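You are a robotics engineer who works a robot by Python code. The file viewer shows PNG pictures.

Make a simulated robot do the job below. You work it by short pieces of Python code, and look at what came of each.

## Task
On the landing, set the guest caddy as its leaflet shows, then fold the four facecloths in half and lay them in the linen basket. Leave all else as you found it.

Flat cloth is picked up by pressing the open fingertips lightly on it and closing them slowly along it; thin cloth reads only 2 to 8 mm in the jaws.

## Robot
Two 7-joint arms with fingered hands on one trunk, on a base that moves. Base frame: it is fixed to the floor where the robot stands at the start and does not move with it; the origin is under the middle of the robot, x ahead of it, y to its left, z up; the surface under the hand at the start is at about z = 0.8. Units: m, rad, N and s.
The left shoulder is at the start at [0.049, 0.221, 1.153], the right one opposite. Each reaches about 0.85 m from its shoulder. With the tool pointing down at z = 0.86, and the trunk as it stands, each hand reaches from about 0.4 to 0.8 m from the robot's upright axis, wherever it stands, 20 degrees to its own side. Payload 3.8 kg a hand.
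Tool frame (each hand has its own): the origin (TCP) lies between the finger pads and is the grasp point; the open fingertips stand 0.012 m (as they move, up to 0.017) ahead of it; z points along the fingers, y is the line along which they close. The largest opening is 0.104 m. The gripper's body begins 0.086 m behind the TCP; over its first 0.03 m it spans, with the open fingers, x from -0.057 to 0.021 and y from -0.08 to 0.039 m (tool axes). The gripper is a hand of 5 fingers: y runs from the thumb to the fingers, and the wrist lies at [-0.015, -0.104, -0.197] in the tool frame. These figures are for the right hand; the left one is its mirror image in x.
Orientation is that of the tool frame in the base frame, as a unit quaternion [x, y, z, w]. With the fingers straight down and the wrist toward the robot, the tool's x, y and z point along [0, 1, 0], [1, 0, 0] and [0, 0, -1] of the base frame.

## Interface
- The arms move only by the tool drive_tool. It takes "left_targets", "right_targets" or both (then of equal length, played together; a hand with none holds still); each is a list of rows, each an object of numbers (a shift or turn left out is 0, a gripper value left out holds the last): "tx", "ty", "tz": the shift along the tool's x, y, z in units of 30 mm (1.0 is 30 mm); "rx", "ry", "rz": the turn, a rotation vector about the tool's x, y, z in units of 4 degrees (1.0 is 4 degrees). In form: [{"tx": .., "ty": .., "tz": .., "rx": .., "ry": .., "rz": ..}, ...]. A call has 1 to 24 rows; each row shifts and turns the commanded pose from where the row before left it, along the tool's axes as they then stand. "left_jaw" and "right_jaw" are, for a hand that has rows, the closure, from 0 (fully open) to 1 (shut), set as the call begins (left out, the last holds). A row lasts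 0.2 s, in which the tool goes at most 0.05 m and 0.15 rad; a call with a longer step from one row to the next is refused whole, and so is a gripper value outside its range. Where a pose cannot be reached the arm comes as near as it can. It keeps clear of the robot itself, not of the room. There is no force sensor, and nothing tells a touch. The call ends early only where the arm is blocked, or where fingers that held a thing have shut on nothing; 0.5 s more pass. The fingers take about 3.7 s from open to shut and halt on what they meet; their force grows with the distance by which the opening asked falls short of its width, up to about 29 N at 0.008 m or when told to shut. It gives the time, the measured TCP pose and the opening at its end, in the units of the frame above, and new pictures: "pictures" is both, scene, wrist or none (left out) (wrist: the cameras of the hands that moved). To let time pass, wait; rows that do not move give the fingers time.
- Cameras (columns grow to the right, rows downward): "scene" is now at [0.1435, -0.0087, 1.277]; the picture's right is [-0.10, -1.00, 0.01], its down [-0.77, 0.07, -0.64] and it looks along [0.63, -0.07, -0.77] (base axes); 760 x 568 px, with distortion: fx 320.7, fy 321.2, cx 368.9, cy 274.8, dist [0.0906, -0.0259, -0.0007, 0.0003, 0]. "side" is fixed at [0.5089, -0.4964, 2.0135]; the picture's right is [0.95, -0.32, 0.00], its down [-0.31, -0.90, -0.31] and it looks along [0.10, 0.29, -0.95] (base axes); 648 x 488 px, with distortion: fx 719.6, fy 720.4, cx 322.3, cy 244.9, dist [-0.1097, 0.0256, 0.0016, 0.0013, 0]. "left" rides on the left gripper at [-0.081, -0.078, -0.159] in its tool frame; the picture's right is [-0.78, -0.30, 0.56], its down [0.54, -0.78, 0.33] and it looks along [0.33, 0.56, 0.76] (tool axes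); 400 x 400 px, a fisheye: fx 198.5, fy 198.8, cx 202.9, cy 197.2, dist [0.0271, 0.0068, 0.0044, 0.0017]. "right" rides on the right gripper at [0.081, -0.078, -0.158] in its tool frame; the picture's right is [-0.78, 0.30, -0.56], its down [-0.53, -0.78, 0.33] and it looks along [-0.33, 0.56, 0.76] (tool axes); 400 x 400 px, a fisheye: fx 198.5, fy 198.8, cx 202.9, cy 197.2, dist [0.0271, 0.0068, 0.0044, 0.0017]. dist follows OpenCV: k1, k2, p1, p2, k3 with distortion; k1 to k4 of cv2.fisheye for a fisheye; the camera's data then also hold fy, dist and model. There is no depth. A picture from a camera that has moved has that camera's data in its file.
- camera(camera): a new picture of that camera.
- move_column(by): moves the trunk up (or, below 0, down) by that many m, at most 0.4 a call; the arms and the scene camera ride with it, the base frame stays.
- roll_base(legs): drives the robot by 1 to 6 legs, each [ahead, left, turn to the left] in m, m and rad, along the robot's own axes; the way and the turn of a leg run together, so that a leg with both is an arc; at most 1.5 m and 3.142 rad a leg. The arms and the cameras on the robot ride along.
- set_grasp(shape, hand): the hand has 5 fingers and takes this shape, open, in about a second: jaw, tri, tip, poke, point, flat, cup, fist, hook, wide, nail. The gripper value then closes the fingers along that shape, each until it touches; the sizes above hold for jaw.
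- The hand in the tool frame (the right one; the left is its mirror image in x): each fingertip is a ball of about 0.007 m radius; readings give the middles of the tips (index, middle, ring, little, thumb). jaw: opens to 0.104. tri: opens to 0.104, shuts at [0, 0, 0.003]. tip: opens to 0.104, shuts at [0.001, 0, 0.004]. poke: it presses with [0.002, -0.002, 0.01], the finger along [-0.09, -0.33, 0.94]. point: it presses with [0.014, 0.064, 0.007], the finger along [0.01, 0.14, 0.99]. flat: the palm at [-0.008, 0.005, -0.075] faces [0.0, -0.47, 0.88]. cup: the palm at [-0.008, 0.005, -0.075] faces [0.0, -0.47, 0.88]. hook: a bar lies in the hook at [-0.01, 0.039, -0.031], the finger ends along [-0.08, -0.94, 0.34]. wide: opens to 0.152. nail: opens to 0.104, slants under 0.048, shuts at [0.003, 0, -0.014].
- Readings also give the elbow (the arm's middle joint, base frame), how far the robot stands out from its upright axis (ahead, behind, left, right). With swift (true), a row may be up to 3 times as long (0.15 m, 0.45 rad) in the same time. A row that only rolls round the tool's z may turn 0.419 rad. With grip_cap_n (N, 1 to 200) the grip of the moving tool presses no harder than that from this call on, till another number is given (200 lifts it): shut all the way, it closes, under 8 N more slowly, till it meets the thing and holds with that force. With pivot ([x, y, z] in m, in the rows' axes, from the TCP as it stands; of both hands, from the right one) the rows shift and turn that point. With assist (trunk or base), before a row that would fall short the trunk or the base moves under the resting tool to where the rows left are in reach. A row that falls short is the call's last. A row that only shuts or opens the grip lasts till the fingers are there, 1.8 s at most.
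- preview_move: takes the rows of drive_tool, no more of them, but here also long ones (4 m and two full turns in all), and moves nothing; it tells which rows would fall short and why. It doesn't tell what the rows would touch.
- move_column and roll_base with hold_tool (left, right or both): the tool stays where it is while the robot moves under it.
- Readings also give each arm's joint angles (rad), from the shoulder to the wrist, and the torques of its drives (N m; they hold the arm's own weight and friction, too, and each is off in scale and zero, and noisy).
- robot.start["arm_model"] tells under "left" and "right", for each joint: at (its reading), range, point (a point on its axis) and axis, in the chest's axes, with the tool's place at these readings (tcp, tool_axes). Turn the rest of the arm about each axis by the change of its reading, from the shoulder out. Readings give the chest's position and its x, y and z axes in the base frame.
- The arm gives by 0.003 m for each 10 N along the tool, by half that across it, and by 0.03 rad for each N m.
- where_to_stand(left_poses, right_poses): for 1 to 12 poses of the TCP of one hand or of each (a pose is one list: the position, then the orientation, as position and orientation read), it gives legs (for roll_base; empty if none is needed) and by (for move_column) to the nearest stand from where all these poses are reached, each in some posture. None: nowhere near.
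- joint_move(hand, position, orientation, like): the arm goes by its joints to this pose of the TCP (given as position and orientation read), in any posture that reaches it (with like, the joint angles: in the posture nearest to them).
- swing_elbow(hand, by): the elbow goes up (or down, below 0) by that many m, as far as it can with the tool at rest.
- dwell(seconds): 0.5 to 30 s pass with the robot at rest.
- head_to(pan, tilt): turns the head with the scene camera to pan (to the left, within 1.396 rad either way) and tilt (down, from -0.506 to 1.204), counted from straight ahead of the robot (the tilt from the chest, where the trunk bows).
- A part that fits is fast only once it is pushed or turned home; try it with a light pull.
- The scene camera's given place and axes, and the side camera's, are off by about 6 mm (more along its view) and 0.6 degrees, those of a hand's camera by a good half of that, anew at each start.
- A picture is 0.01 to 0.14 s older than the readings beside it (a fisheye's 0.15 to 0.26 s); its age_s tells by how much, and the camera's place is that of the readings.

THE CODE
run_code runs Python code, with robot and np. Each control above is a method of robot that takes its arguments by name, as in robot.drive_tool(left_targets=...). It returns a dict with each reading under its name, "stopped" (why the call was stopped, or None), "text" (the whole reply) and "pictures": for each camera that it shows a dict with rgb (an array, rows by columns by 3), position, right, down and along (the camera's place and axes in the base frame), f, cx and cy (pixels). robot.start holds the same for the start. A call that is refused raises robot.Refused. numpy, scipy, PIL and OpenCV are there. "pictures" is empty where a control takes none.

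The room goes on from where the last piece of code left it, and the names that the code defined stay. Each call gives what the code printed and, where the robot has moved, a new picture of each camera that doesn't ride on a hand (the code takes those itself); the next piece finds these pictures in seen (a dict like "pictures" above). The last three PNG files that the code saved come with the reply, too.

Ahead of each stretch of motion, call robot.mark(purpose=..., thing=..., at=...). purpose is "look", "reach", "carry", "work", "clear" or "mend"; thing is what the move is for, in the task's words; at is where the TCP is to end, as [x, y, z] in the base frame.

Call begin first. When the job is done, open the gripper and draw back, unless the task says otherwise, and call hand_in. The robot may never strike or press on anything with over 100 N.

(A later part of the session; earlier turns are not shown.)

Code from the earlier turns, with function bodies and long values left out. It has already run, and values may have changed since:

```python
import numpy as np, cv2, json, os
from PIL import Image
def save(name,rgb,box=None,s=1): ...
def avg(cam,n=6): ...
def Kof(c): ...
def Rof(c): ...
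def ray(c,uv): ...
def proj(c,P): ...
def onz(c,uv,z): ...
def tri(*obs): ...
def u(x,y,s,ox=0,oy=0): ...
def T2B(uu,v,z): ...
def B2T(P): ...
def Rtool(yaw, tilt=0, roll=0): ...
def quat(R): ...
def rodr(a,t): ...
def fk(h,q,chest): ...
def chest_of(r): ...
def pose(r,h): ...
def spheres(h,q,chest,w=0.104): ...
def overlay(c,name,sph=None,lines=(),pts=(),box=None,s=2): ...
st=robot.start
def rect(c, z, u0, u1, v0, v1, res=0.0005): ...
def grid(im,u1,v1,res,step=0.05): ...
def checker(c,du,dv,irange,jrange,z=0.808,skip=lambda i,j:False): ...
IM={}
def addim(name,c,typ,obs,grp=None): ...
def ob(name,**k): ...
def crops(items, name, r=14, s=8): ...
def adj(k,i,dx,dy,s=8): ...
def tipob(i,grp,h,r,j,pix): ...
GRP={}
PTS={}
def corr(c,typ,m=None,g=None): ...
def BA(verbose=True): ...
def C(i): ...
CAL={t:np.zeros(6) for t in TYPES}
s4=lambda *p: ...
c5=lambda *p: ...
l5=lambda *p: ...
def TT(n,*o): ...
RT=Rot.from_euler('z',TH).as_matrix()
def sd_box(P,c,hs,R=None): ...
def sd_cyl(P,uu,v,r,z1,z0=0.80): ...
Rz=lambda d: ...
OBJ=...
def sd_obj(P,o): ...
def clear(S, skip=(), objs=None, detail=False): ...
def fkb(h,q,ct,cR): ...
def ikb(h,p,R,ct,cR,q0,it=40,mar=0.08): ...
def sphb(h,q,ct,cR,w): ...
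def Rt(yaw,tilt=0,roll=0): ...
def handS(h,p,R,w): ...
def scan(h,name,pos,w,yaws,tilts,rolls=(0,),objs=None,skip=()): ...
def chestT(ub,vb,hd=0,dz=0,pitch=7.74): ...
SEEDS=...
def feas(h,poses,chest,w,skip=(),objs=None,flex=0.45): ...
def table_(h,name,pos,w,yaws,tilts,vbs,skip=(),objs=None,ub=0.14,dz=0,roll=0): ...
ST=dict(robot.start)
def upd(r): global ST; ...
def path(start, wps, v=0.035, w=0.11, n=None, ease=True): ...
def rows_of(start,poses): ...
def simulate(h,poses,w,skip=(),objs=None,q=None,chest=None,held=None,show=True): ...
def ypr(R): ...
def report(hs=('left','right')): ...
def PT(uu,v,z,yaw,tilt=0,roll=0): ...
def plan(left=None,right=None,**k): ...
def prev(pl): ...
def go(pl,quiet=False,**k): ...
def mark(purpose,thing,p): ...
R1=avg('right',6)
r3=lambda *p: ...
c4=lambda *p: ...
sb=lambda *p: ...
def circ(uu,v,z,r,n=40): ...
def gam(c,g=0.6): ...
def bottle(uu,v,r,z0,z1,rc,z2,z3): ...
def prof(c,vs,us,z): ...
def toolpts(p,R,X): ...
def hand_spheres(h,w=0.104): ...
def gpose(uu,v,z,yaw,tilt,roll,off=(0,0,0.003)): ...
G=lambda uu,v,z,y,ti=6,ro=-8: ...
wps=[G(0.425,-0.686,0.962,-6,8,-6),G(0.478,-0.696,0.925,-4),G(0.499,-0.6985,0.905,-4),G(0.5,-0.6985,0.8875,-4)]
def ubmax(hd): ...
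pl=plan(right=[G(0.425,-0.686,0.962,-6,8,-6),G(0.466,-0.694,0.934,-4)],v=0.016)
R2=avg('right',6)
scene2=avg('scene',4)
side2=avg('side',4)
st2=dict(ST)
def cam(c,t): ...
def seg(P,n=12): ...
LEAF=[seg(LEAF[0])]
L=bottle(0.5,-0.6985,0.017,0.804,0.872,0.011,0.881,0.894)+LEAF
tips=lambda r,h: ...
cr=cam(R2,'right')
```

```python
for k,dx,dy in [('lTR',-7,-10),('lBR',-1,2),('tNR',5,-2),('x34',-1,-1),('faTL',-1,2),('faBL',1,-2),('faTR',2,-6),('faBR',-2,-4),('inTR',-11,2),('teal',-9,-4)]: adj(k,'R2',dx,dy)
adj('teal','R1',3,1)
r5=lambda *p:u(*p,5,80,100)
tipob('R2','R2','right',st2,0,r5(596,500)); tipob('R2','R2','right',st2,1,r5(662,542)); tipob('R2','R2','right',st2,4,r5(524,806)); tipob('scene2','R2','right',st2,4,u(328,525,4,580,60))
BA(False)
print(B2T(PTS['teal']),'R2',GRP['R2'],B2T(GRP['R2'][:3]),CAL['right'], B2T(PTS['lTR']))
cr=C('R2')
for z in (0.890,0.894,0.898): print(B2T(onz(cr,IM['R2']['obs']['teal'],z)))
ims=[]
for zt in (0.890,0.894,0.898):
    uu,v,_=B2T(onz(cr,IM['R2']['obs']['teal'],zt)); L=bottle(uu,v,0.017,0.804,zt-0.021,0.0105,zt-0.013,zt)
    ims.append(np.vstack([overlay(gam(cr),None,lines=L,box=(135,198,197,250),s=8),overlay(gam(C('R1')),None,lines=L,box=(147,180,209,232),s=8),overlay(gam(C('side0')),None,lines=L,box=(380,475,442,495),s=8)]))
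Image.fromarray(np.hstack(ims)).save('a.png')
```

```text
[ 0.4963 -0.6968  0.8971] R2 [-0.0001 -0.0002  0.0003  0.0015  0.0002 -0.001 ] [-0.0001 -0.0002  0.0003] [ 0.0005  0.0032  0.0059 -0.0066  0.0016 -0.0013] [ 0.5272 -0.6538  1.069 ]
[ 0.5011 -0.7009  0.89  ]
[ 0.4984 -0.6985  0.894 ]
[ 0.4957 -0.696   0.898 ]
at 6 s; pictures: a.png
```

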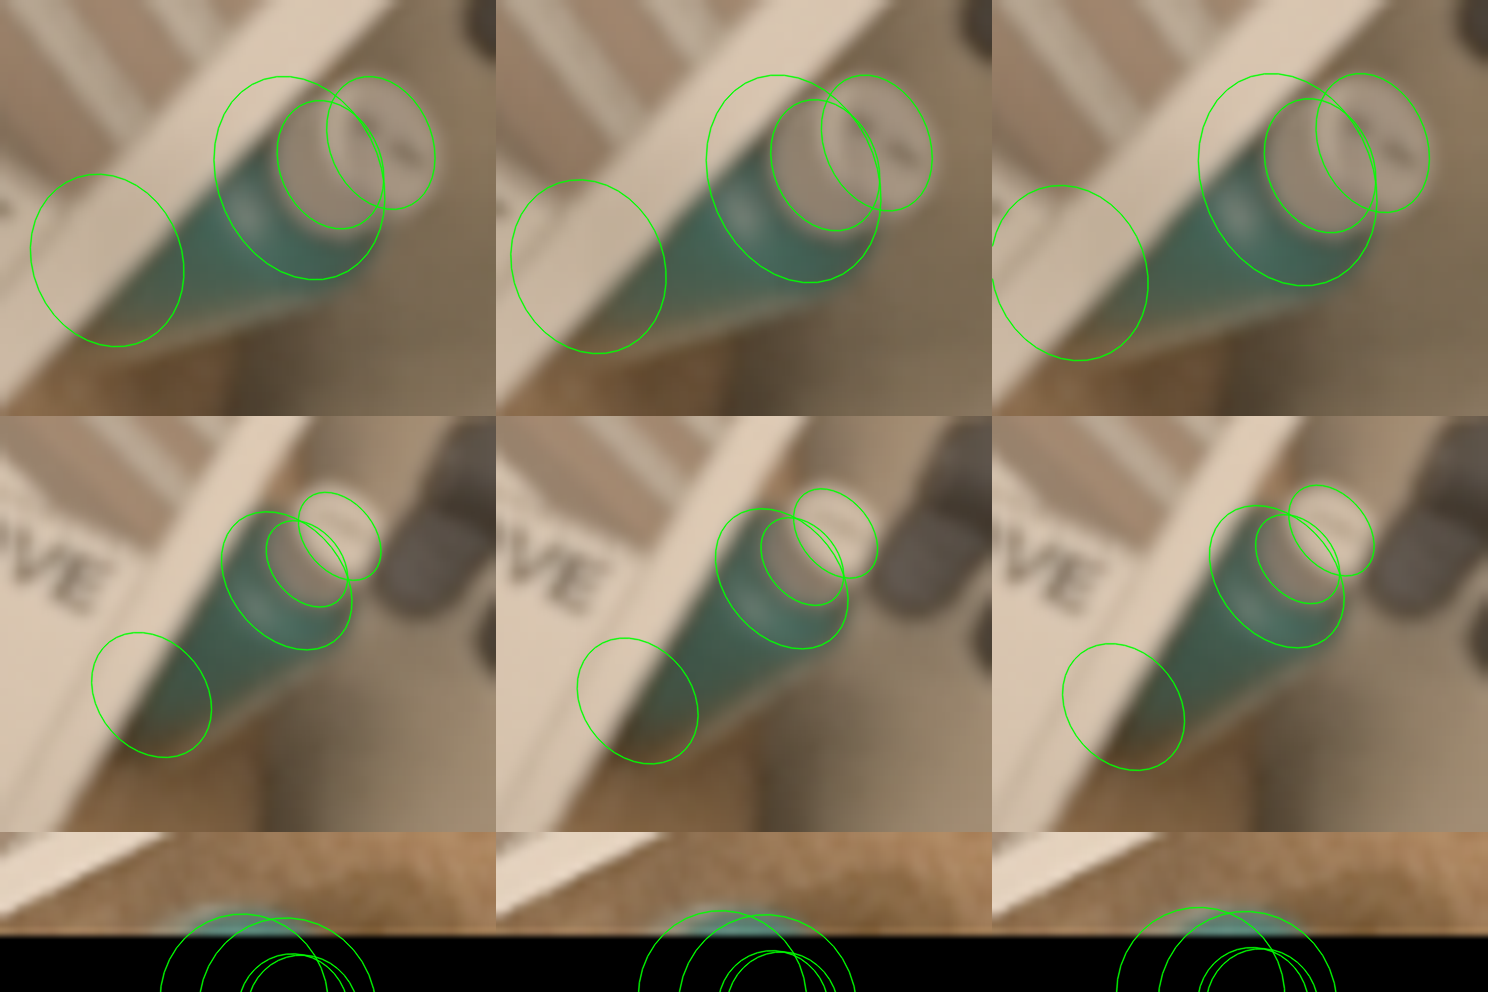

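```python
OBJ['teal']=('c',0.497,-0.6973,0.012,0.896)
pl=plan(right=[G(0.489,-0.6965,0.916,-4),G(0.497,-0.6973,0.902,-4),G(0.497,-0.6973,0.889,-4)],v=0.012)
simulate('right',pl['right'],0.05)
r=go(pl); print(B2T(pl['right'][-1][0]))
R3=avg('right',5)
L=bottle(0.497,-0.6973,0.017,0.804,0.875,0.0105,0.883,0.896)+LEAF
overlay(gam(cam(R3,'right')),'a.png',lines=L,pts=tips(ST,'right')[[0,1,4]],box=(100,120,300,320),s=5)
print(B2T(tips(ST,'right')), ST['right_joint torques'])
```

```text
right n 7 worst [((0.0073, 'leaflet', 24), 2, 1.6452396416865157e-16), ((0.0076, 'leaflet', 4), 0, 3.3973307616530857e-16), ((0.0077, 'leaflet', 24), 1, 3.740342614778662e-16)] maxerr 0.0000 
   q [ 1.03  0.91 -0.41  0.84  1.18 -0.99 -0.63] elbow [ 0.11  -0.48   1.055] reach 0.590
right uvz [ 0.497  -0.6967  0.8935] yaw,tilt,roll [-4.   6.2 -8.5] w 0.0502 q [1.018, 0.915, -0.407, 0.853, 1.168, -0.984, -0.625] elbow [ 0.109 -0.48   1.054]
stopped None t 7.7 base [-0.0018, -0.0001, 0.0] chest [0.0093, 0.0005, 1.1575] [0.9908, 0.0001, -0.135]
[ 0.4967 -0.6969  0.892 ]
[[ 0.5298 -0.6901  0.892 ]
 [ 0.528  -0.7076  0.8933]
 [ 0.4833 -0.7119  0.9503]
 [ 0.4816 -0.7223  0.959 ]
 [ 0.4652 -0.695   0.887 ]] [10.7, 7.16, 6.63, 5.2, -0.19, 0.82, 0.15]
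at 8 s; pictures: scene, side, a.png
```

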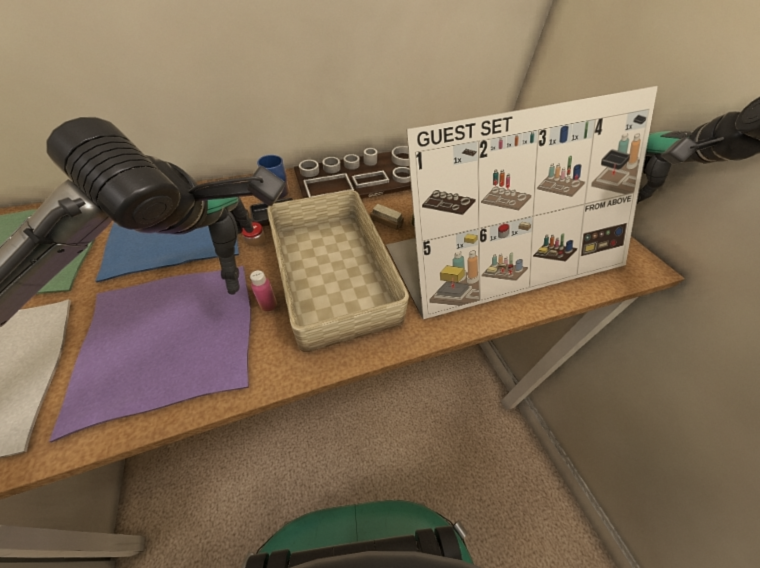

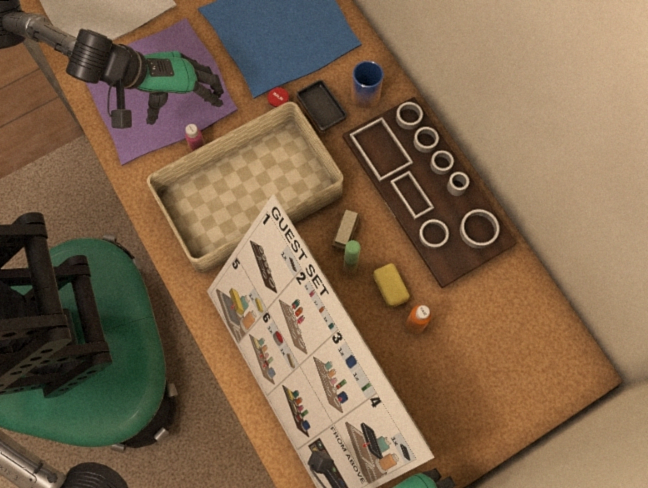

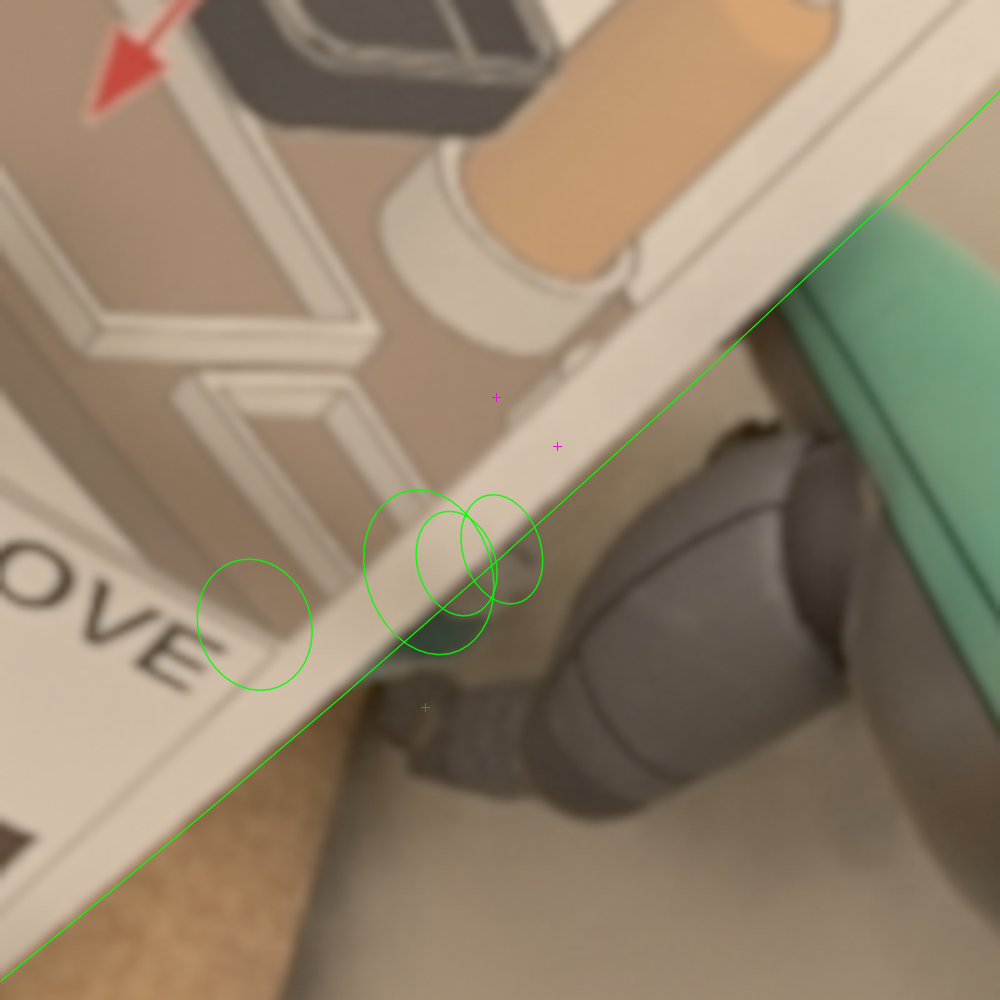

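```python
def grip(h,cap=10,jaw=1,shift=None,n=1):
    p,R=pose(ST,h); rows=rows_of((p,R),[(p+RT@np.array(shift),R)]) if shift is not None else []
    rows+= [{}]*n
    r=upd(robot.drive_tool(**{h+'_targets':rows,h+'_jaw':jaw},grip_cap_n=cap)); report((h,)); print(ST[h+'_fingertips']); return r
r=grip('right',10,shift=(0,0,-0.0018),n=7)
R4=avg('right',4)
overlay(gam(cam(R4,'right')),'a.png',lines=L,pts=tips(ST,'right')[[0,1,4]],box=(100,120,300,320),s=5)
print(B2T(tips(ST,'right')), ST['right_joint torques'])
```

```text
right uvz [ 0.4967 -0.6969  0.8912] yaw,tilt,roll [-4.   6.1 -8.4] w 0.0172 q [1.018, 0.911, -0.405, 0.848, 1.169, -0.983, -0.628] elbow [ 0.11  -0.481  1.054]
stopped None t 9.8 base [-0.0018, -0.0001, 0.0] chest [0.0094, 0.0003, 1.1575] [0.9908, 0.0, -0.1351]
[[0.0088, 0.0124, 0.0045], [-0.0096, 0.0105, 0.0048], [-0.0243, -0.0067, -0.0549], [-0.0357, -0.0092, -0.0614], [-0.0002, -0.0207, 0.0028]]
[[ 0.5101 -0.6896  0.8868]
 [ 0.507  -0.7077  0.889 ]
 [ 0.4831 -0.7122  0.948 ]
 [ 0.4792 -0.7224  0.9558]
 [ 0.4764 -0.6964  0.8863]] [11.61, 7.76, 6.94, 4.94, -0.08, 0.66, 0.08]
at 10 s; pictures: scene, side, a.png
```

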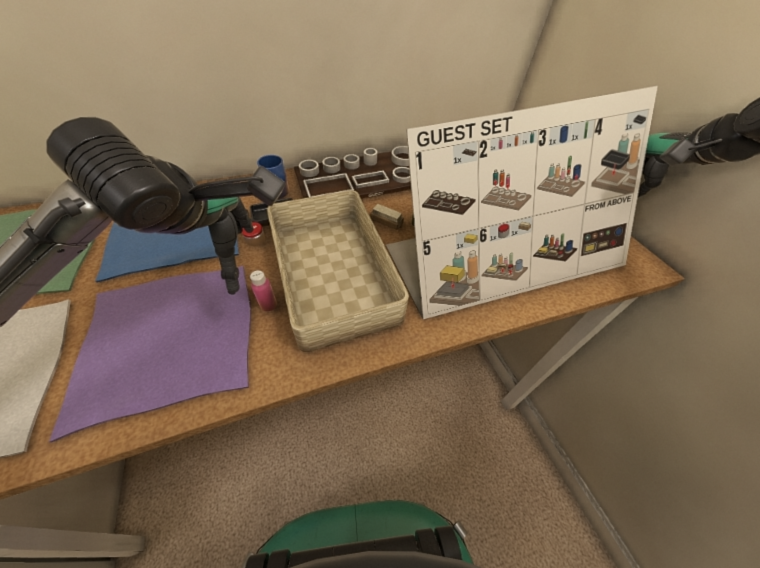

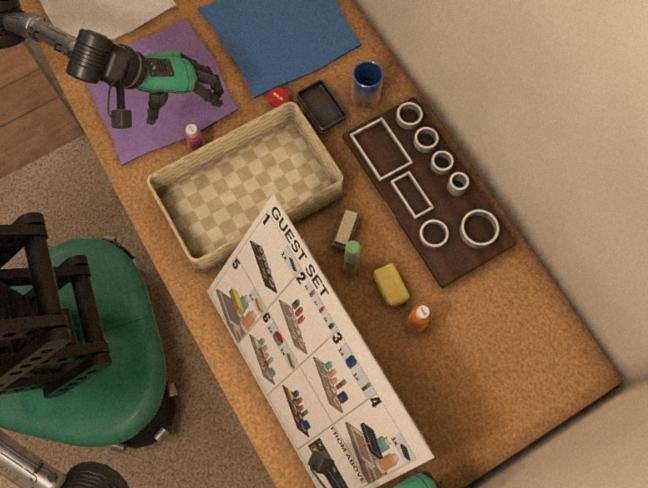

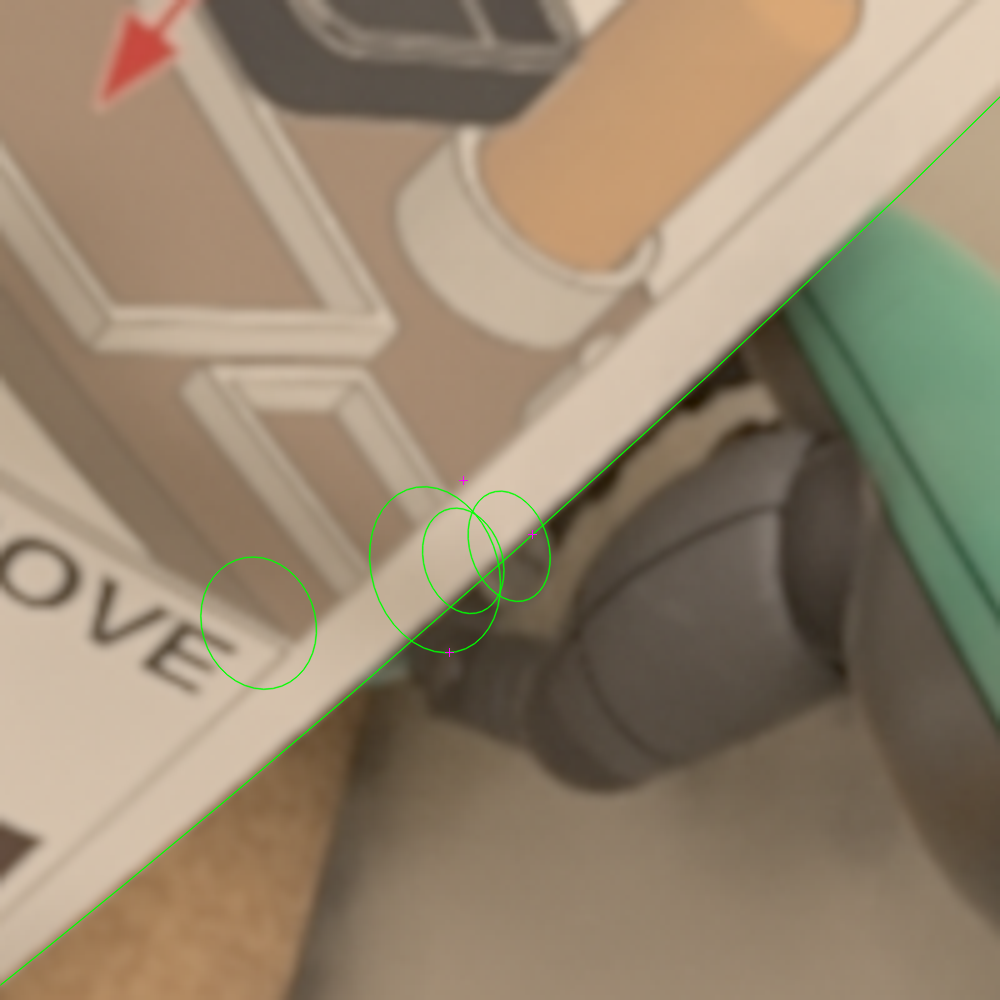

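```python
def swivel(h,p,R,ch,q0=None,step=0.12,N=16):
    seeds=SEEDS if q0 is None else np.vstack([q0,SEEDS])
    q,e=ikb(h,np.tile(p,(len(seeds),1)),np.tile(R,(len(seeds),1,1)),ch[0],ch[1],seeds.copy(),it=40)
    ok=np.where((e<1e-3)&(q[:,5]<0))[0]
    if not len(ok): return None
    q=np.array([q[ok[0]]]*2); out=[q[0]]; prevn=None; alive=np.array([True,True])
    for i in range(N):
        pp,RR,P,A=fkb(h,q,ch[0],ch[1]); J=np.concatenate([np.cross(A,pp[:,None]-P),A],2).transpose(0,2,1)
        n=np.linalg.svd(J)[2][:,-1]
        if prevn is None: n[1]=-n[0]
        else: n*=np.sign((n*prevn).sum(1))[:,None]
        prevn=n; q,e=ikb(h,np.tile(p,(2,1)),np.tile(R,(2,1,1)),ch[0],ch[1],q+n*step*2,it=5); alive&=e<1e-3
        out+=[q[k] for k in range(2) if alive[k]]
    return np.array(out)
def best(h,pz,ch,w,skip=(),objs=None):
    Q=swivel(h,*pz,ch)
    if Q is None: return 'unreach'
    S,P=sphb(h,Q,ch[0],ch[1],w); c=clear(S[:,-17:],skip,objs); ez=P[:,3,2]; ok=c>0.025
    return 'r%.2f hand %.0f ez[%s]'%(np.linalg.norm(P[0,5]-P[0,1]),1000*clear(S[0,:-17],skip,objs),'%.2f-%.2f'%(ez[ok].min(),ez[ok].max()) if ok.any() else 'none')
for hd in (-5,0,10,20):
  for vb in (0.0,0.05,0.1,0.15,0.2):
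    ch=chestT(ubmax(hd),vb,hd)
    print(hd,vb,' | '.join('y%d '%y+best('right',G(0.862,-0.1386,0.902,y),ch,0.021,('ring_teal',)) for y in (-30,-15,0)))
```

```text
-5 0.0 y-30 r0.62 hand 15 ez[1.09-1.15] | y-15 r0.60 hand 15 ez[1.03-1.19] | y0 r0.58 hand 18 ez[1.02-1.20]
-5 0.05 y-30 r0.61 hand 15 ez[1.05-1.17] | y-15 r0.59 hand 15 ez[1.02-1.20] | y0 r0.58 hand 18 ez[1.01-1.21]
-5 0.1 y-30 r0.60 hand 15 ez[1.04-1.18] | y-15 r0.58 hand 15 ez[1.02-1.20] | y0 r0.58 hand 18 ez[1.01-1.20]
-5 0.15 y-30 r0.60 hand 15 ez[1.04-1.18] | y-15 r0.58 hand 15 ez[1.01-1.20] | y0 r0.58 hand 18 ez[1.01-1.20]
-5 0.2 y-30 r0.60 hand 15 ez[1.04-1.18] | y-15 r0.59 hand 15 ez[1.02-1.19] | y0 r0.58 hand 18 ez[1.02-1.20]
0 0.0 y-30 r0.59 hand 15 ez[1.02-1.20] | y-15 r0.57 hand 15 ez[1.00-1.21] | y0 r0.55 hand 18 ez[0.99-1.22]
0 0.05 y-30 r0.58 hand 15 ez[1.01-1.20] | y-15 r0.56 hand 15 ez[0.99-1.21] | y0 r0.55 hand 18 ez[0.98-1.22]
0 0.1 y-30 r0.57 hand 15 ez[1.00-1.22] | y-15 r0.55 hand 15 ez[0.98-1.23] | y0 r0.55 hand 18 ez[0.97-1.23]
0 0.15 y-30 r0.57 hand 15 ez[1.00-1.22] | y-15 r0.55 hand 15 ez[0.98-1.22] | y0 r0.55 hand 18 ez[0.98-1.22]
0 0.2 y-30 r0.57 hand 15 ez[1.00-1.21] | y-15 r0.56 hand 15 ez[0.99-1.22] | y0 r0.56 hand 18 ez[0.98-1.21]
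10 0.0 y-30 r0.57 hand 15 ez[1.00-1.22] | y-15 r0.55 hand 15 ez[0.98-1.23] | y0 r0.53 hand 18 ez[0.97-1.23]
10 0.05 y-30 r0.56 hand 15 ez[0.99-1.22] | y-15 r0.54 hand 15 ez[0.97-1.23] | y0 r0.53 hand 18 ez[0.96-1.23]
10 0.1 y-30 r0.55 hand 15 ez[0.98-1.22] | y-15 r0.53 hand 15 ez[0.97-1.22] | y0 r0.53 hand 18 ez[0.96-1.22]
10 0.15 y-30 r0.55 hand 15 ez[0.98-1.21] | y-15 r0.54 hand 15 ez[0.97-1.21] | y0 r0.53 hand 18 ez[0.96-1.21]
10 0.2 y-30 r0.55 hand 15 ez[0.98-1.21] | y-15 r0.54 hand 15 ez[0.97-1.21] | y0 r0.54 hand 18 ez[0.97-1.20]
20 0.0 y-30 r0.54 hand 15 ez[0.97-1.22] | y-15 r0.52 hand 15 ez[0.96-1.22] | y0 r0.51 hand 18 ez[0.95-1.21]
20 0.05 y-30 r0.53 hand 15 ez[0.97-1.21] | y-15 r0.52 hand 15 ez[0.95-1.21] | y0 r0.51 hand 18 ez[0.95-1.20]
20 0.1 y-30 r0.53 hand 15 ez[0.96-1.21] | y-15 r0.51 hand 15 ez[0.95-1.22] | y0 r0.51 hand 18 ez[0.95-1.21]
20 0.15 y-30 r0.53 hand 15 ez[0.96-1.21] | y-15 r0.52 hand 15 ez[0.95-1.21] | y0 r0.51 hand 18 ez[0.95-1.19]
20 0.2 y-30 r0.53 hand 15 ez[0.97-1.20] | y-15 r0.52 hand 15 ez[0.96-1.19] | y0 r0.53 hand 18 ez[0.96-1.18]
at 10 s; pictures: none, as the robot has not moved
```

```python
def held_cyl(h,uu,v,z0,z1,r):
    p,R=pose(ST,h); return np.array([[*(R.T@(T2B(uu,v,z)-p)),r] for z in np.linspace(z0+r,z1-r,5)])
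HT=held_cyl('right',0.497,-0.6973,0.804,0.885,0.017)
OB=dict(OBJ); OB.pop('teal')
def simq(h,q,poses,ch,w,held=None,skip=(),objs=None):
    q=np.array([q],float); out=[]; emax=0
    for i,(p,R) in enumerate(poses):
        q,e=ikb(h,p[None],R[None],ch[0],ch[1],q,it=12,mar=0.03); S,P=sphb(h,q,ch[0],ch[1],w); S=S[0]; emax=max(emax,e[0])
        if held is not None: S=np.vstack([S,np.c_[held[:,:3]@R.T+p,held[:,3]]])
        out.append(clear(S,skip,objs,True)[0]+(i,))
    return q[0],min(out),emax,B2T(P[0,3]).round(2),np.linalg.norm(P[0,5]-P[0,1])
def ride(qs,b0,b1,ws,held={},objs=None,n=12):
    o={}
    for h,q in qs.items():
        w=[]
        for t in np.linspace(0,1,n):
            b=np.array(b0)*(1-t)+np.array(b1)*t; ch=chestT(*b); S,P=sphb(h,np.array([q]),ch[0],ch[1],ws[h]); S=S[0]
            if h in held: p,R,_,_=fk(h,q,ch); S=np.vstack([S,np.c_[held[h][:,:3]@R.T+p,held[h][:,3]]])
            w.append(clear(S,(),objs,True)[0])
        o[h]=min(w)
    return o
out_w=[G(0.495,-0.6965,0.906,-4),G(0.466,-0.694,0.936,-4),G(0.42,-0.686,0.965,-6),G(0.365,-0.65,0.99,-8),G(0.335,-0.52,1.0,-8),G(0.35,-0.33,1.01,-5),G(0.37,-0.22,1.02,-5)]
ps=path(pose(ST,'right'),out_w,v=0.03)
q1,w,e,el,rr=simq('right',ST['right_joint angles'],ps,chest_of(ST),0.021,HT,('table',),OB); print(len(ps),q1.round(2),w,e,el)
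for b in [(0.145,0.10,0),(0.145,0.15,0),(0.145,0.2,0),(0.135,0.1,5),(0.135,0.15,5),(0.125,0.1,10),(0.125,0.15,10),(0.125,0.05,10)]:
    ch=chestT(*b); s0=fk('right',q1,ch)[:2]
    print(b,'ride',ride(dict(right=q1,left=ST['left_joint angles']),(0,0,-12.6),b,dict(right=0.021,left=0.104),dict(right=HT),OB),B2T(s0[0]).round(2))
    for y in (-20,-5):
        ps2=path(s0,[G(0.74,-0.11,1.0,y),G(0.85,-0.135,0.96,y),G(0.862,-0.1386,0.93,y),G(0.862,-0.1386,0.903,y)],v=0.02)
        q2,w,e,el,rr=simq('right',q1,ps2,ch,0.021,None,('ring_teal','wallB'),OB); print('     ',y,q2.round(2),w,'%.4f'%e,el,'%.2f'%rr)
```

```text
23 [-0.12  2.54  0.56  2.48  1.3  -0.83  1.57] (0.0068, 'leaflet', 24, 1) 0.03199097545198483 [ 0.05 -0.4   1.39]
(0.145, 0.1, 0) ride {'right': (0.0494, 'leaflet', 58), 'left': (0.0501, 'bL', 0)} [ 0.56 -0.03  1.03]
      -20 [-1.12  2.54  0.95  1.17  1.16 -0.95  1.27] (0.0842, 'leaflet', 53, 20) 0.1068 [ 0.44 -0.27  1.21] 0.55
      -5 [-1.12  2.54  0.91  1.21  1.22 -0.74  1.03] (0.0778, 'leaflet', 53, 20) 0.0620 [ 0.44 -0.27  1.21] 0.54
(0.145, 0.15, 0) ride {'right': (0.0538, 'leaflet', 58), 'left': (0.0501, 'bL', 0)} [0.56 0.02 1.03]
      -20 [-1.12  2.54  0.89  1.14  1.21 -0.87  1.19] (0.0826, 'leaflet', 53, 21) 0.0651 [ 0.44 -0.22  1.21] 0.55
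      -5 [-1.12  2.54  0.83  1.18  1.31 -0.65  0.92] (0.0715, 'cup', 19, 20) 0.0197 [ 0.44 -0.22  1.21] 0.55
(0.145, 0.2, 0) ride {'right': (0.0561, 'pink', 58), 'left': (0.0501, 'bL', 0)} [0.56 0.07 1.03]
      -20 [-1.12  2.54  0.81  1.1   1.29 -0.78  1.1 ] (0.0725, 'cup', 19, 21) 0.0301 [ 0.44 -0.17  1.21] 0.56
      -5 [-1.09  2.54  0.68  1.13  1.48 -0.54  0.79] (0.0592, 'cup', 20, 23) 0.0059 [ 0.44 -0.17  1.22] 0.55
(0.135, 0.1, 5) ride {'right': (0.0525, 'leaflet', 58), 'left': (0.0501, 'bL', 0)} [0.56 0.   1.03]
      -20 [-1.12  2.54  0.88  1.19  1.18 -0.94  1.28] (0.0799, 'leaflet', 52, 21) 0.0446 [ 0.46 -0.24  1.21] 0.55
      -5 [-1.1   2.54  0.78  1.25  1.25 -0.7   1.07] (0.0591, 'cup', 20, 21) 0.0057 [ 0.46 -0.24  1.22] 0.54
(0.135, 0.15, 5) ride {'right': (0.0548, 'leaflet', 58), 'left': (0.0501, 'bL', 0)} [0.56 0.05 1.03]
      -20 [-1.11  2.54  0.77  1.18  1.25 -0.84  1.23] (0.0536, 'cup', 20, 23) 0.0065 [ 0.46 -0.19  1.21] 0.55
      -5 [-1.    2.54  0.57  1.24  1.41 -0.55  0.99] (0.0581, 'cup', 19, 23) 0.0028 [ 0.45 -0.2   1.23] 0.54
(0.125, 0.1, 10) ride {'right': (0.0534, 'leaflet', 58), 'left': (0.0501, 'bL', 0)} [0.56 0.04 1.03]
      -20 [-1.05  2.54  0.69  1.24  1.26 -0.87  1.34] (0.0529, 'cup', 20, 22) 0.0041 [ 0.48 -0.22  1.22] 0.54
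      -5 [-0.95  2.54  0.5   1.3   1.35 -0.58  1.15] (0.0578, 'cup', 19, 22) 0.0016 [ 0.47 -0.22  1.25] 0.53
(0.125, 0.15, 10) ride {'right': (0.0544, 'pink', 58), 'left': (0.0501, 'bL', 0)} [0.56 0.09 1.03]
      -20 [-0.96  2.54  0.47  1.24  1.38 -0.72  1.3 ] (0.0524, 'cup', 20, 24) 0.0018 [ 0.47 -0.17  1.24] 0.54
      -5 [-0.89  2.51  0.36  1.28  1.46 -0.47  1.05] (0.0574, 'cup', 19, 24) 0.0001 [ 0.46 -0.18  1.25] 0.53
(0.125, 0.05, 10) ride {'right': (0.0502, 'leaflet', 58), 'left': (0.0501, 'bL', 0)} [ 0.56 -0.01  1.03]
      -20 [-1.12  2.54  0.87  1.21  1.17 -1.    1.36] (0.076, 'ring_orange', 19, 21) 0.0320 [ 0.48 -0.26  1.21] 0.54
      -5 [-1.05  2.54  0.72  1.29  1.23 -0.74  1.18] (0.0585, 'cup', 19, 21) 0.0038 [ 0.48 -0.26  1.23] 0.53
at 10 s; pictures: none, as the robot has not moved
```

```python
out_w=[G(0.495,-0.6965,0.906,-4),G(0.466,-0.6945,0.934,-4),G(0.425,-0.688,0.968,-6),G(0.395,-0.665,1.01,-8),G(0.415,-0.55,1.06,-8),G(0.43,-0.36,1.08,-5),G(0.43,-0.20,1.07,-5)]
ps=path(pose(ST,'right'),out_w,v=0.03)
q1,w,e,el,rr=simq('right',ST['right_joint angles'],ps,chest_of(ST),0.021,HT,('table',),OB); print(len(ps),q1.round(2),w,e,el)
for p,R in ps[:12]:
    S=np.vstack([handS('right',p,R,0.021),np.c_[HT[:,:3]@R.T+p,HT[:,3]]]); print(B2T(p),clear(S,('table',),OB,True)[:2])
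for b in [(0.145,0.10,0),(0.145,0.15,0),(0.135,0.05,5),(0.135,0.1,5),(0.135,0.15,5),(0.125,0.1,10),(0.125,0.15,10),(0.125,0.05,10)]:
    ch=chestT(*b); s0=fk('right',q1,ch)[:2]
    print(b,'ride',ride(dict(right=q1,left=ST['left_joint angles']),(0,0,-12.6),b,dict(right=0.021,left=0.104),dict(right=HT),OB),B2T(s0[0]).round(2))
    for y in (-20,-5):
        ps2=path(s0,[G(0.76,-0.10,1.02,y),G(0.85,-0.135,0.96,y),G(0.862,-0.1386,0.93,y),G(0.862,-0.1386,0.903,y)],v=0.02)
        q2,w,e,el,rr=simq('right',q1,ps2,ch,0.021,None,('ring_teal','wallB'),OB); print('     ',y,q2.round(2),w,'%.4f'%e,el,'%.2f'%rr)
```

```text
24 [ 1.28  0.6  -0.79  2.23  0.75 -1.97  0.87] (0.0069, 'leaflet', 24, 1) 2.963159356853047e-07 [ 0.2  -0.42  1.07]
[ 0.4958 -0.6963  0.9032] [(0.008, 'leaflet', 25), (0.0101, 'wallR', 15)]
[ 0.4834 -0.6954  0.9235] [(0.0069, 'leaflet', 24), (0.011, 'wallR', 15)]
[ 0.4595 -0.6933  0.9423] [(0.0129, 'leaflet', 4), (0.0131, 'wallR', 17)]
[ 0.4367 -0.6899  0.9602] [(0.0164, 'wallR', 17), (0.0183, 'leaflet', 42)]
[ 0.416  -0.6845  0.9801] [(0.0185, 'leaflet', 42), (0.0216, 'wallR', 18)]
[ 0.3981 -0.6716  1.0031] [(0.0321, 'leaflet', 42), (0.0344, 'wallR', 18)]
[ 0.3952 -0.6576  1.0202] [(0.0401, 'leaflet', 42), (0.0484, 'wallR', 18)]
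[ 0.3986 -0.6356  1.0345] [(0.0442, 'leaflet', 42), (0.0704, 'wallR', 18)]
[ 0.4041 -0.6071  1.0469] [(0.0456, 'leaflet', 42), (0.077, 'gus2', 42)]
[ 0.4101 -0.5764  1.0568] [(0.0453, 'leaflet', 42), (0.0636, 'gus2', 42)]
[ 0.4151 -0.5474  1.0633] [(0.0442, 'leaflet', 42), (0.0604, 'gus2', 42)]
[ 0.4188 -0.5198  1.0681] [(0.0433, 'leaflet', 42), (0.0658, 'gus2', 42)]
(0.145, 0.1, 0) ride {'right': (0.0215, 'leaflet', 51), 'left': (0.0501, 'bL', 0)} [ 0.61 -0.    1.07]
      -20 [ 1.27  0.44 -0.96  1.11  0.38 -1.33  0.83] (-0.0213, 'leaflet', 52, 19) 0.0000 [ 0.45 -0.22  1.05] 0.56
      -5 [ 1.21  0.51 -0.89  1.19  0.5  -1.19  0.56] (-0.0308, 'leaflet', 52, 19) 0.0000 [ 0.44 -0.24  1.04] 0.55
(0.145, 0.15, 0) ride {'right': (0.0232, 'leaflet', 51), 'left': (0.0501, 'bL', 0)} [0.61 0.05 1.07]
      -20 [ 1.24  0.52 -0.9   1.12  0.41 -1.28  0.75] (0.0018, 'leaflet', 52, 16) 0.0000 [ 0.44 -0.19  1.05] 0.56
      -5 [ 1.18  0.58 -0.83  1.18  0.55 -1.15  0.46] (-0.0108, 'leaflet', 53, 16) 0.0000 [ 0.43 -0.21  1.04] 0.55
(0.135, 0.05, 5) ride {'right': (0.0032, 'leaflet', 51), 'left': (0.0501, 'bL', 0)} [ 0.61 -0.01  1.07]
      -20 [ 1.26  0.46 -0.97  1.14  0.36 -1.39  0.91] (-0.0472, 'leaflet', 52, 19) 0.0000 [ 0.47 -0.25  1.05] 0.55
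      -5 [ 1.2   0.54 -0.9   1.24  0.47 -1.24  0.65] (-0.0435, 'leaflet', 52, 19) 0.0000 [ 0.45 -0.27  1.04] 0.54
(0.135, 0.1, 5) ride {'right': (0.0032, 'leaflet', 51), 'left': (0.0501, 'bL', 0)} [0.61 0.04 1.07]
      -20 [ 1.22  0.55 -0.91  1.18  0.39 -1.35  0.84] (-0.0269, 'leaflet', 52, 21) 0.0000 [ 0.45 -0.23  1.05] 0.55
      -5 [ 1.16  0.62 -0.83  1.25  0.51 -1.21  0.57] (-0.0345, 'leaflet', 52, 21) 0.0000 [ 0.44 -0.25  1.04] 0.54
(0.135, 0.15, 5) ride {'right': (0.0164, 'leaflet', 51), 'left': (0.0501, 'bL', 0)} [0.61 0.09 1.07]
      -20 [ 1.19  0.63 -0.84  1.18  0.41 -1.3   0.76] (-0.0026, 'leaflet', 52, 18) 0.0000 [ 0.44 -0.2   1.05] 0.55
      -5 [ 1.12  0.69 -0.76  1.24  0.56 -1.16  0.47] (-0.0143, 'leaflet', 52, 23) 0.0000 [ 0.43 -0.22  1.04] 0.54
(0.125, 0.1, 10) ride {'right': (-0.0081, 'leaflet', 51), 'left': (0.0501, 'bL', 0)} [0.6  0.08 1.07]
      -20 [ 1.17  0.67 -0.84  1.24  0.4  -1.36  0.85] (-0.0309, 'leaflet', 52, 22) 0.0000 [ 0.46 -0.23  1.05] 0.54
      -5 [ 1.1   0.73 -0.77  1.3   0.52 -1.21  0.58] (-0.0365, 'leaflet', 52, 22) 0.0000 [ 0.44 -0.25  1.04] 0.53
(0.125, 0.15, 10) ride {'right': (0.0212, 'leaflet', 51), 'left': (0.0501, 'bL', 0)} [0.6  0.13 1.07]
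      -20 [ 1.12  0.74 -0.77  1.24  0.43 -1.31  0.77] (-0.0057, 'leaflet', 52, 20) 0.0000 [ 0.44 -0.2   1.04] 0.54
      -5 [ 1.05  0.8  -0.69  1.28  0.57 -1.17  0.48] (-0.017, 'leaflet', 52, 24) 0.0000 [ 0.43 -0.22  1.04] 0.53
(0.125, 0.05, 10) ride {'right': (-0.013, 'leaflet', 51), 'left': (0.0501, 'bL', 0)} [0.6  0.03 1.07]
      -20 [ 1.22  0.57 -0.91  1.21  0.37 -1.4   0.91] (-0.0514, 'leaflet', 52, 20) 0.0000 [ 0.47 -0.25  1.05] 0.54
      -5 [ 1.15  0.65 -0.84  1.29  0.48 -1.26  0.66] (-0.0464, 'leaflet', 52, 21) 0.0000 [ 0.46 -0.28  1.04] 0.53
at 10 s; pictures: none, as the robot has not moved
```

```python
def swingq(h,q,ch,z):
    p,R,_,_=fk(h,q,ch); Q=swivel(h,p,R,ch,q0=q,step=0.04,N=30); P=fkb(h,Q,ch[0],ch[1])[2]
    j=np.argmin(np.abs(P[:,3,2]-z)+0.01*np.linalg.norm(Q-q,axis=1)); return Q[j]
out_w=[G(0.4955,-0.697,0.904,-4),G(0.466,-0.695,0.932,-4),G(0.425,-0.689,0.968,-6),G(0.395,-0.665,1.005,-8),G(0.405,-0.55,1.04,-8),G(0.415,-0.36,1.05,-5),G(0.42,-0.22,1.04,-5)]
ps=path(pose(ST,'right'),out_w,v=0.03)
q1,w,e,el,rr=simq('right',ST['right_joint angles'],ps,chest_of(ST),0.021,HT,('table',),OB); print(len(ps),q1.round(2),w,e,el)
for ze in (1.2,1.26,1.32):
  q1s=swingq('right',q1,chest_of(ST),ze); print(ze,q1s.round(2))
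  for b in [(0.145,0.05,0),(0.145,0.10,0),(0.145,0.15,0),(0.135,0.05,5),(0.135,0.1,5)]:
    ch=chestT(*b); s0=fk('right',q1s,ch)[:2]
    y=-10
    ps2=path(s0,[G(0.76,-0.10,1.01,y),G(0.85,-0.135,0.96,y),G(0.862,-0.1386,0.93,y),G(0.862,-0.1386,0.903,y)],v=0.02)
    q2,w,e,el,rr=simq('right',q1s,ps2,ch,0.021,None,('ring_teal','wallB'),OB); print('  ',b,ride(dict(right=q1s),(0,0,-12.6),b,dict(right=0.021),dict(right=HT),OB),q2.round(2),w,'%.4f'%e,el,'%.2f'%rr)
```

```text
23 [-0.29  2.51  0.68  2.3   1.36 -0.9   1.41] (0.0073, 'leaflet', 24, 1) 2.3696038280544622e-05 [ 0.08 -0.41  1.37]
1.2 [-1.07  2.19  1.46  2.3   1.11 -1.43  1.21]
   (0.145, 0.05, 0) {'right': (0.0249, 'leaflet', 58)} [-1.12  2.54  0.99  1.22  1.14 -0.89  1.2 ] (0.0853, 'leaflet', 53, 18) 0.1229 [ 0.44 -0.32  1.22] 0.54
   (0.145, 0.1, 0) {'right': (0.0281, 'leaflet', 58)} [-1.12  2.54  0.93  1.2   1.19 -0.81  1.12] (0.0798, 'leaflet', 53, 19) 0.0759 [ 0.44 -0.27  1.21] 0.55
   (0.145, 0.15, 0) {'right': (0.0315, 'leaflet', 58)} [-1.12  2.54  0.85  1.17  1.26 -0.73  1.03] (0.0767, 'ring_orange', 19, 20) 0.0335 [ 0.44 -0.22  1.21] 0.55
   (0.135, 0.05, 5) {'right': (0.0268, 'leaflet', 58)} [-1.12  2.54  0.92  1.23  1.16 -0.88  1.21] (0.0814, 'leaflet', 52, 19) 0.0620 [ 0.46 -0.29  1.21] 0.54
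   (0.135, 0.1, 5) {'right': (0.0302, 'leaflet', 58)} [-1.12  2.54  0.84  1.23  1.2  -0.79  1.14] (0.0604, 'cup', 19, 19) 0.0085 [ 0.46 -0.24  1.21] 0.54
1.26 [-0.81  2.23  1.21  2.3   1.18 -1.3   1.27]
   (0.145, 0.05, 0) {'right': (0.0249, 'leaflet', 58)} [-1.12  2.54  0.99  1.22  1.14 -0.89  1.2 ] (0.0853, 'leaflet', 53, 18) 0.1229 [ 0.44 -0.32  1.22] 0.54
   (0.145, 0.1, 0) {'right': (0.0281, 'leaflet', 58)} [-1.12  2.54  0.93  1.2   1.19 -0.81  1.12] (0.0798, 'leaflet', 53, 19) 0.0759 [ 0.44 -0.27  1.21] 0.55
   (0.145, 0.15, 0) {'right': (0.0315, 'leaflet', 58)} [-1.12  2.54  0.85  1.17  1.26 -0.73  1.03] (0.0767, 'ring_orange', 19, 20) 0.0335 [ 0.44 -0.22  1.21] 0.55
   (0.135, 0.05, 5) {'right': (0.0268, 'leaflet', 58)} [-1.12  2.54  0.92  1.23  1.16 -0.88  1.21] (0.0814, 'leaflet', 52, 19) 0.0620 [ 0.46 -0.29  1.21] 0.54
   (0.135, 0.1, 5) {'right': (0.0302, 'leaflet', 58)} [-1.12  2.54  0.84  1.23  1.2  -0.79  1.14] (0.0604, 'cup', 19, 19) 0.0085 [ 0.46 -0.24  1.21] 0.54
1.32 [-0.47  2.36  0.87  2.3   1.29 -1.07  1.35]
   (0.145, 0.05, 0) {'right': (0.0249, 'leaflet', 58)} [-1.12  2.54  0.99  1.22  1.14 -0.89  1.2 ] (0.0853, 'leaflet', 53, 18) 0.1229 [ 0.44 -0.32  1.22] 0.54
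   (0.145, 0.1, 0) {'right': (0.0281, 'leaflet', 58)} [-1.12  2.54  0.93  1.2   1.19 -0.81  1.12] (0.0798, 'leaflet', 53, 19) 0.0759 [ 0.44 -0.27  1.21] 0.55
   (0.145, 0.15, 0) {'right': (0.0315, 'leaflet', 58)} [-1.12  2.54  0.85  1.17  1.26 -0.73  1.03] (0.0767, 'ring_orange', 19, 20) 0.0335 [ 0.44 -0.22  1.21] 0.55
   (0.135, 0.05, 5) {'right': (0.0268, 'leaflet', 58)} [-1.12  2.54  0.92  1.23  1.16 -0.88  1.21] (0.0814, 'leaflet', 52, 19) 0.0620 [ 0.46 -0.29  1.21] 0.54
   (0.135, 0.1, 5) {'right': (0.0302, 'leaflet', 58)} [-1.12  2.54  0.84  1.23  1.2  -0.79  1.14] (0.0615, 'cup', 19, 19) 0.0083 [ 0.46 -0.24  1.21] 0.54
at 10 s; pictures: none, as the robot has not moved
```

```python
cs,cc,cl=C('side0'),C('scene1'),C('L0')
wall=[seg([T2B(0.33,0.635,0),T2B(0.93,0.635,0),T2B(0.93,0.635,1.5),T2B(0.33,0.635,1.5),T2B(0.33,0.635,0)],30)]
overlay(gam(cs),'a.png',lines=wall,box=(0,0,160,220),s=5)
overlay(gam(cc),'b.png',lines=wall,box=(0,330,260,568),s=4)
overlay(gam(cl),'c.png',lines=wall,box=(0,150,300,400),s=4)
print(B2T(onz(cs,[(0,178),(75,137),(0,50),(50,110)],0)))
```

```text
code6:49: RuntimeWarning: invalid value encountered in cast
  for L in lines: cv2.polylines(im,[np.round(f(np.array(L))*16).astype(np.int32)],False,(0,255,0),1,cv2.LINE_AA,4)
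[[-0.0033  0.6527  0.    ]
 [ 0.2588  0.656   0.    ]
 [ 0.1728  1.0871  0.    ]
 [ 0.2287  0.7869  0.    ]]
at 10 s; pictures: a.png, b.png, c.png
```

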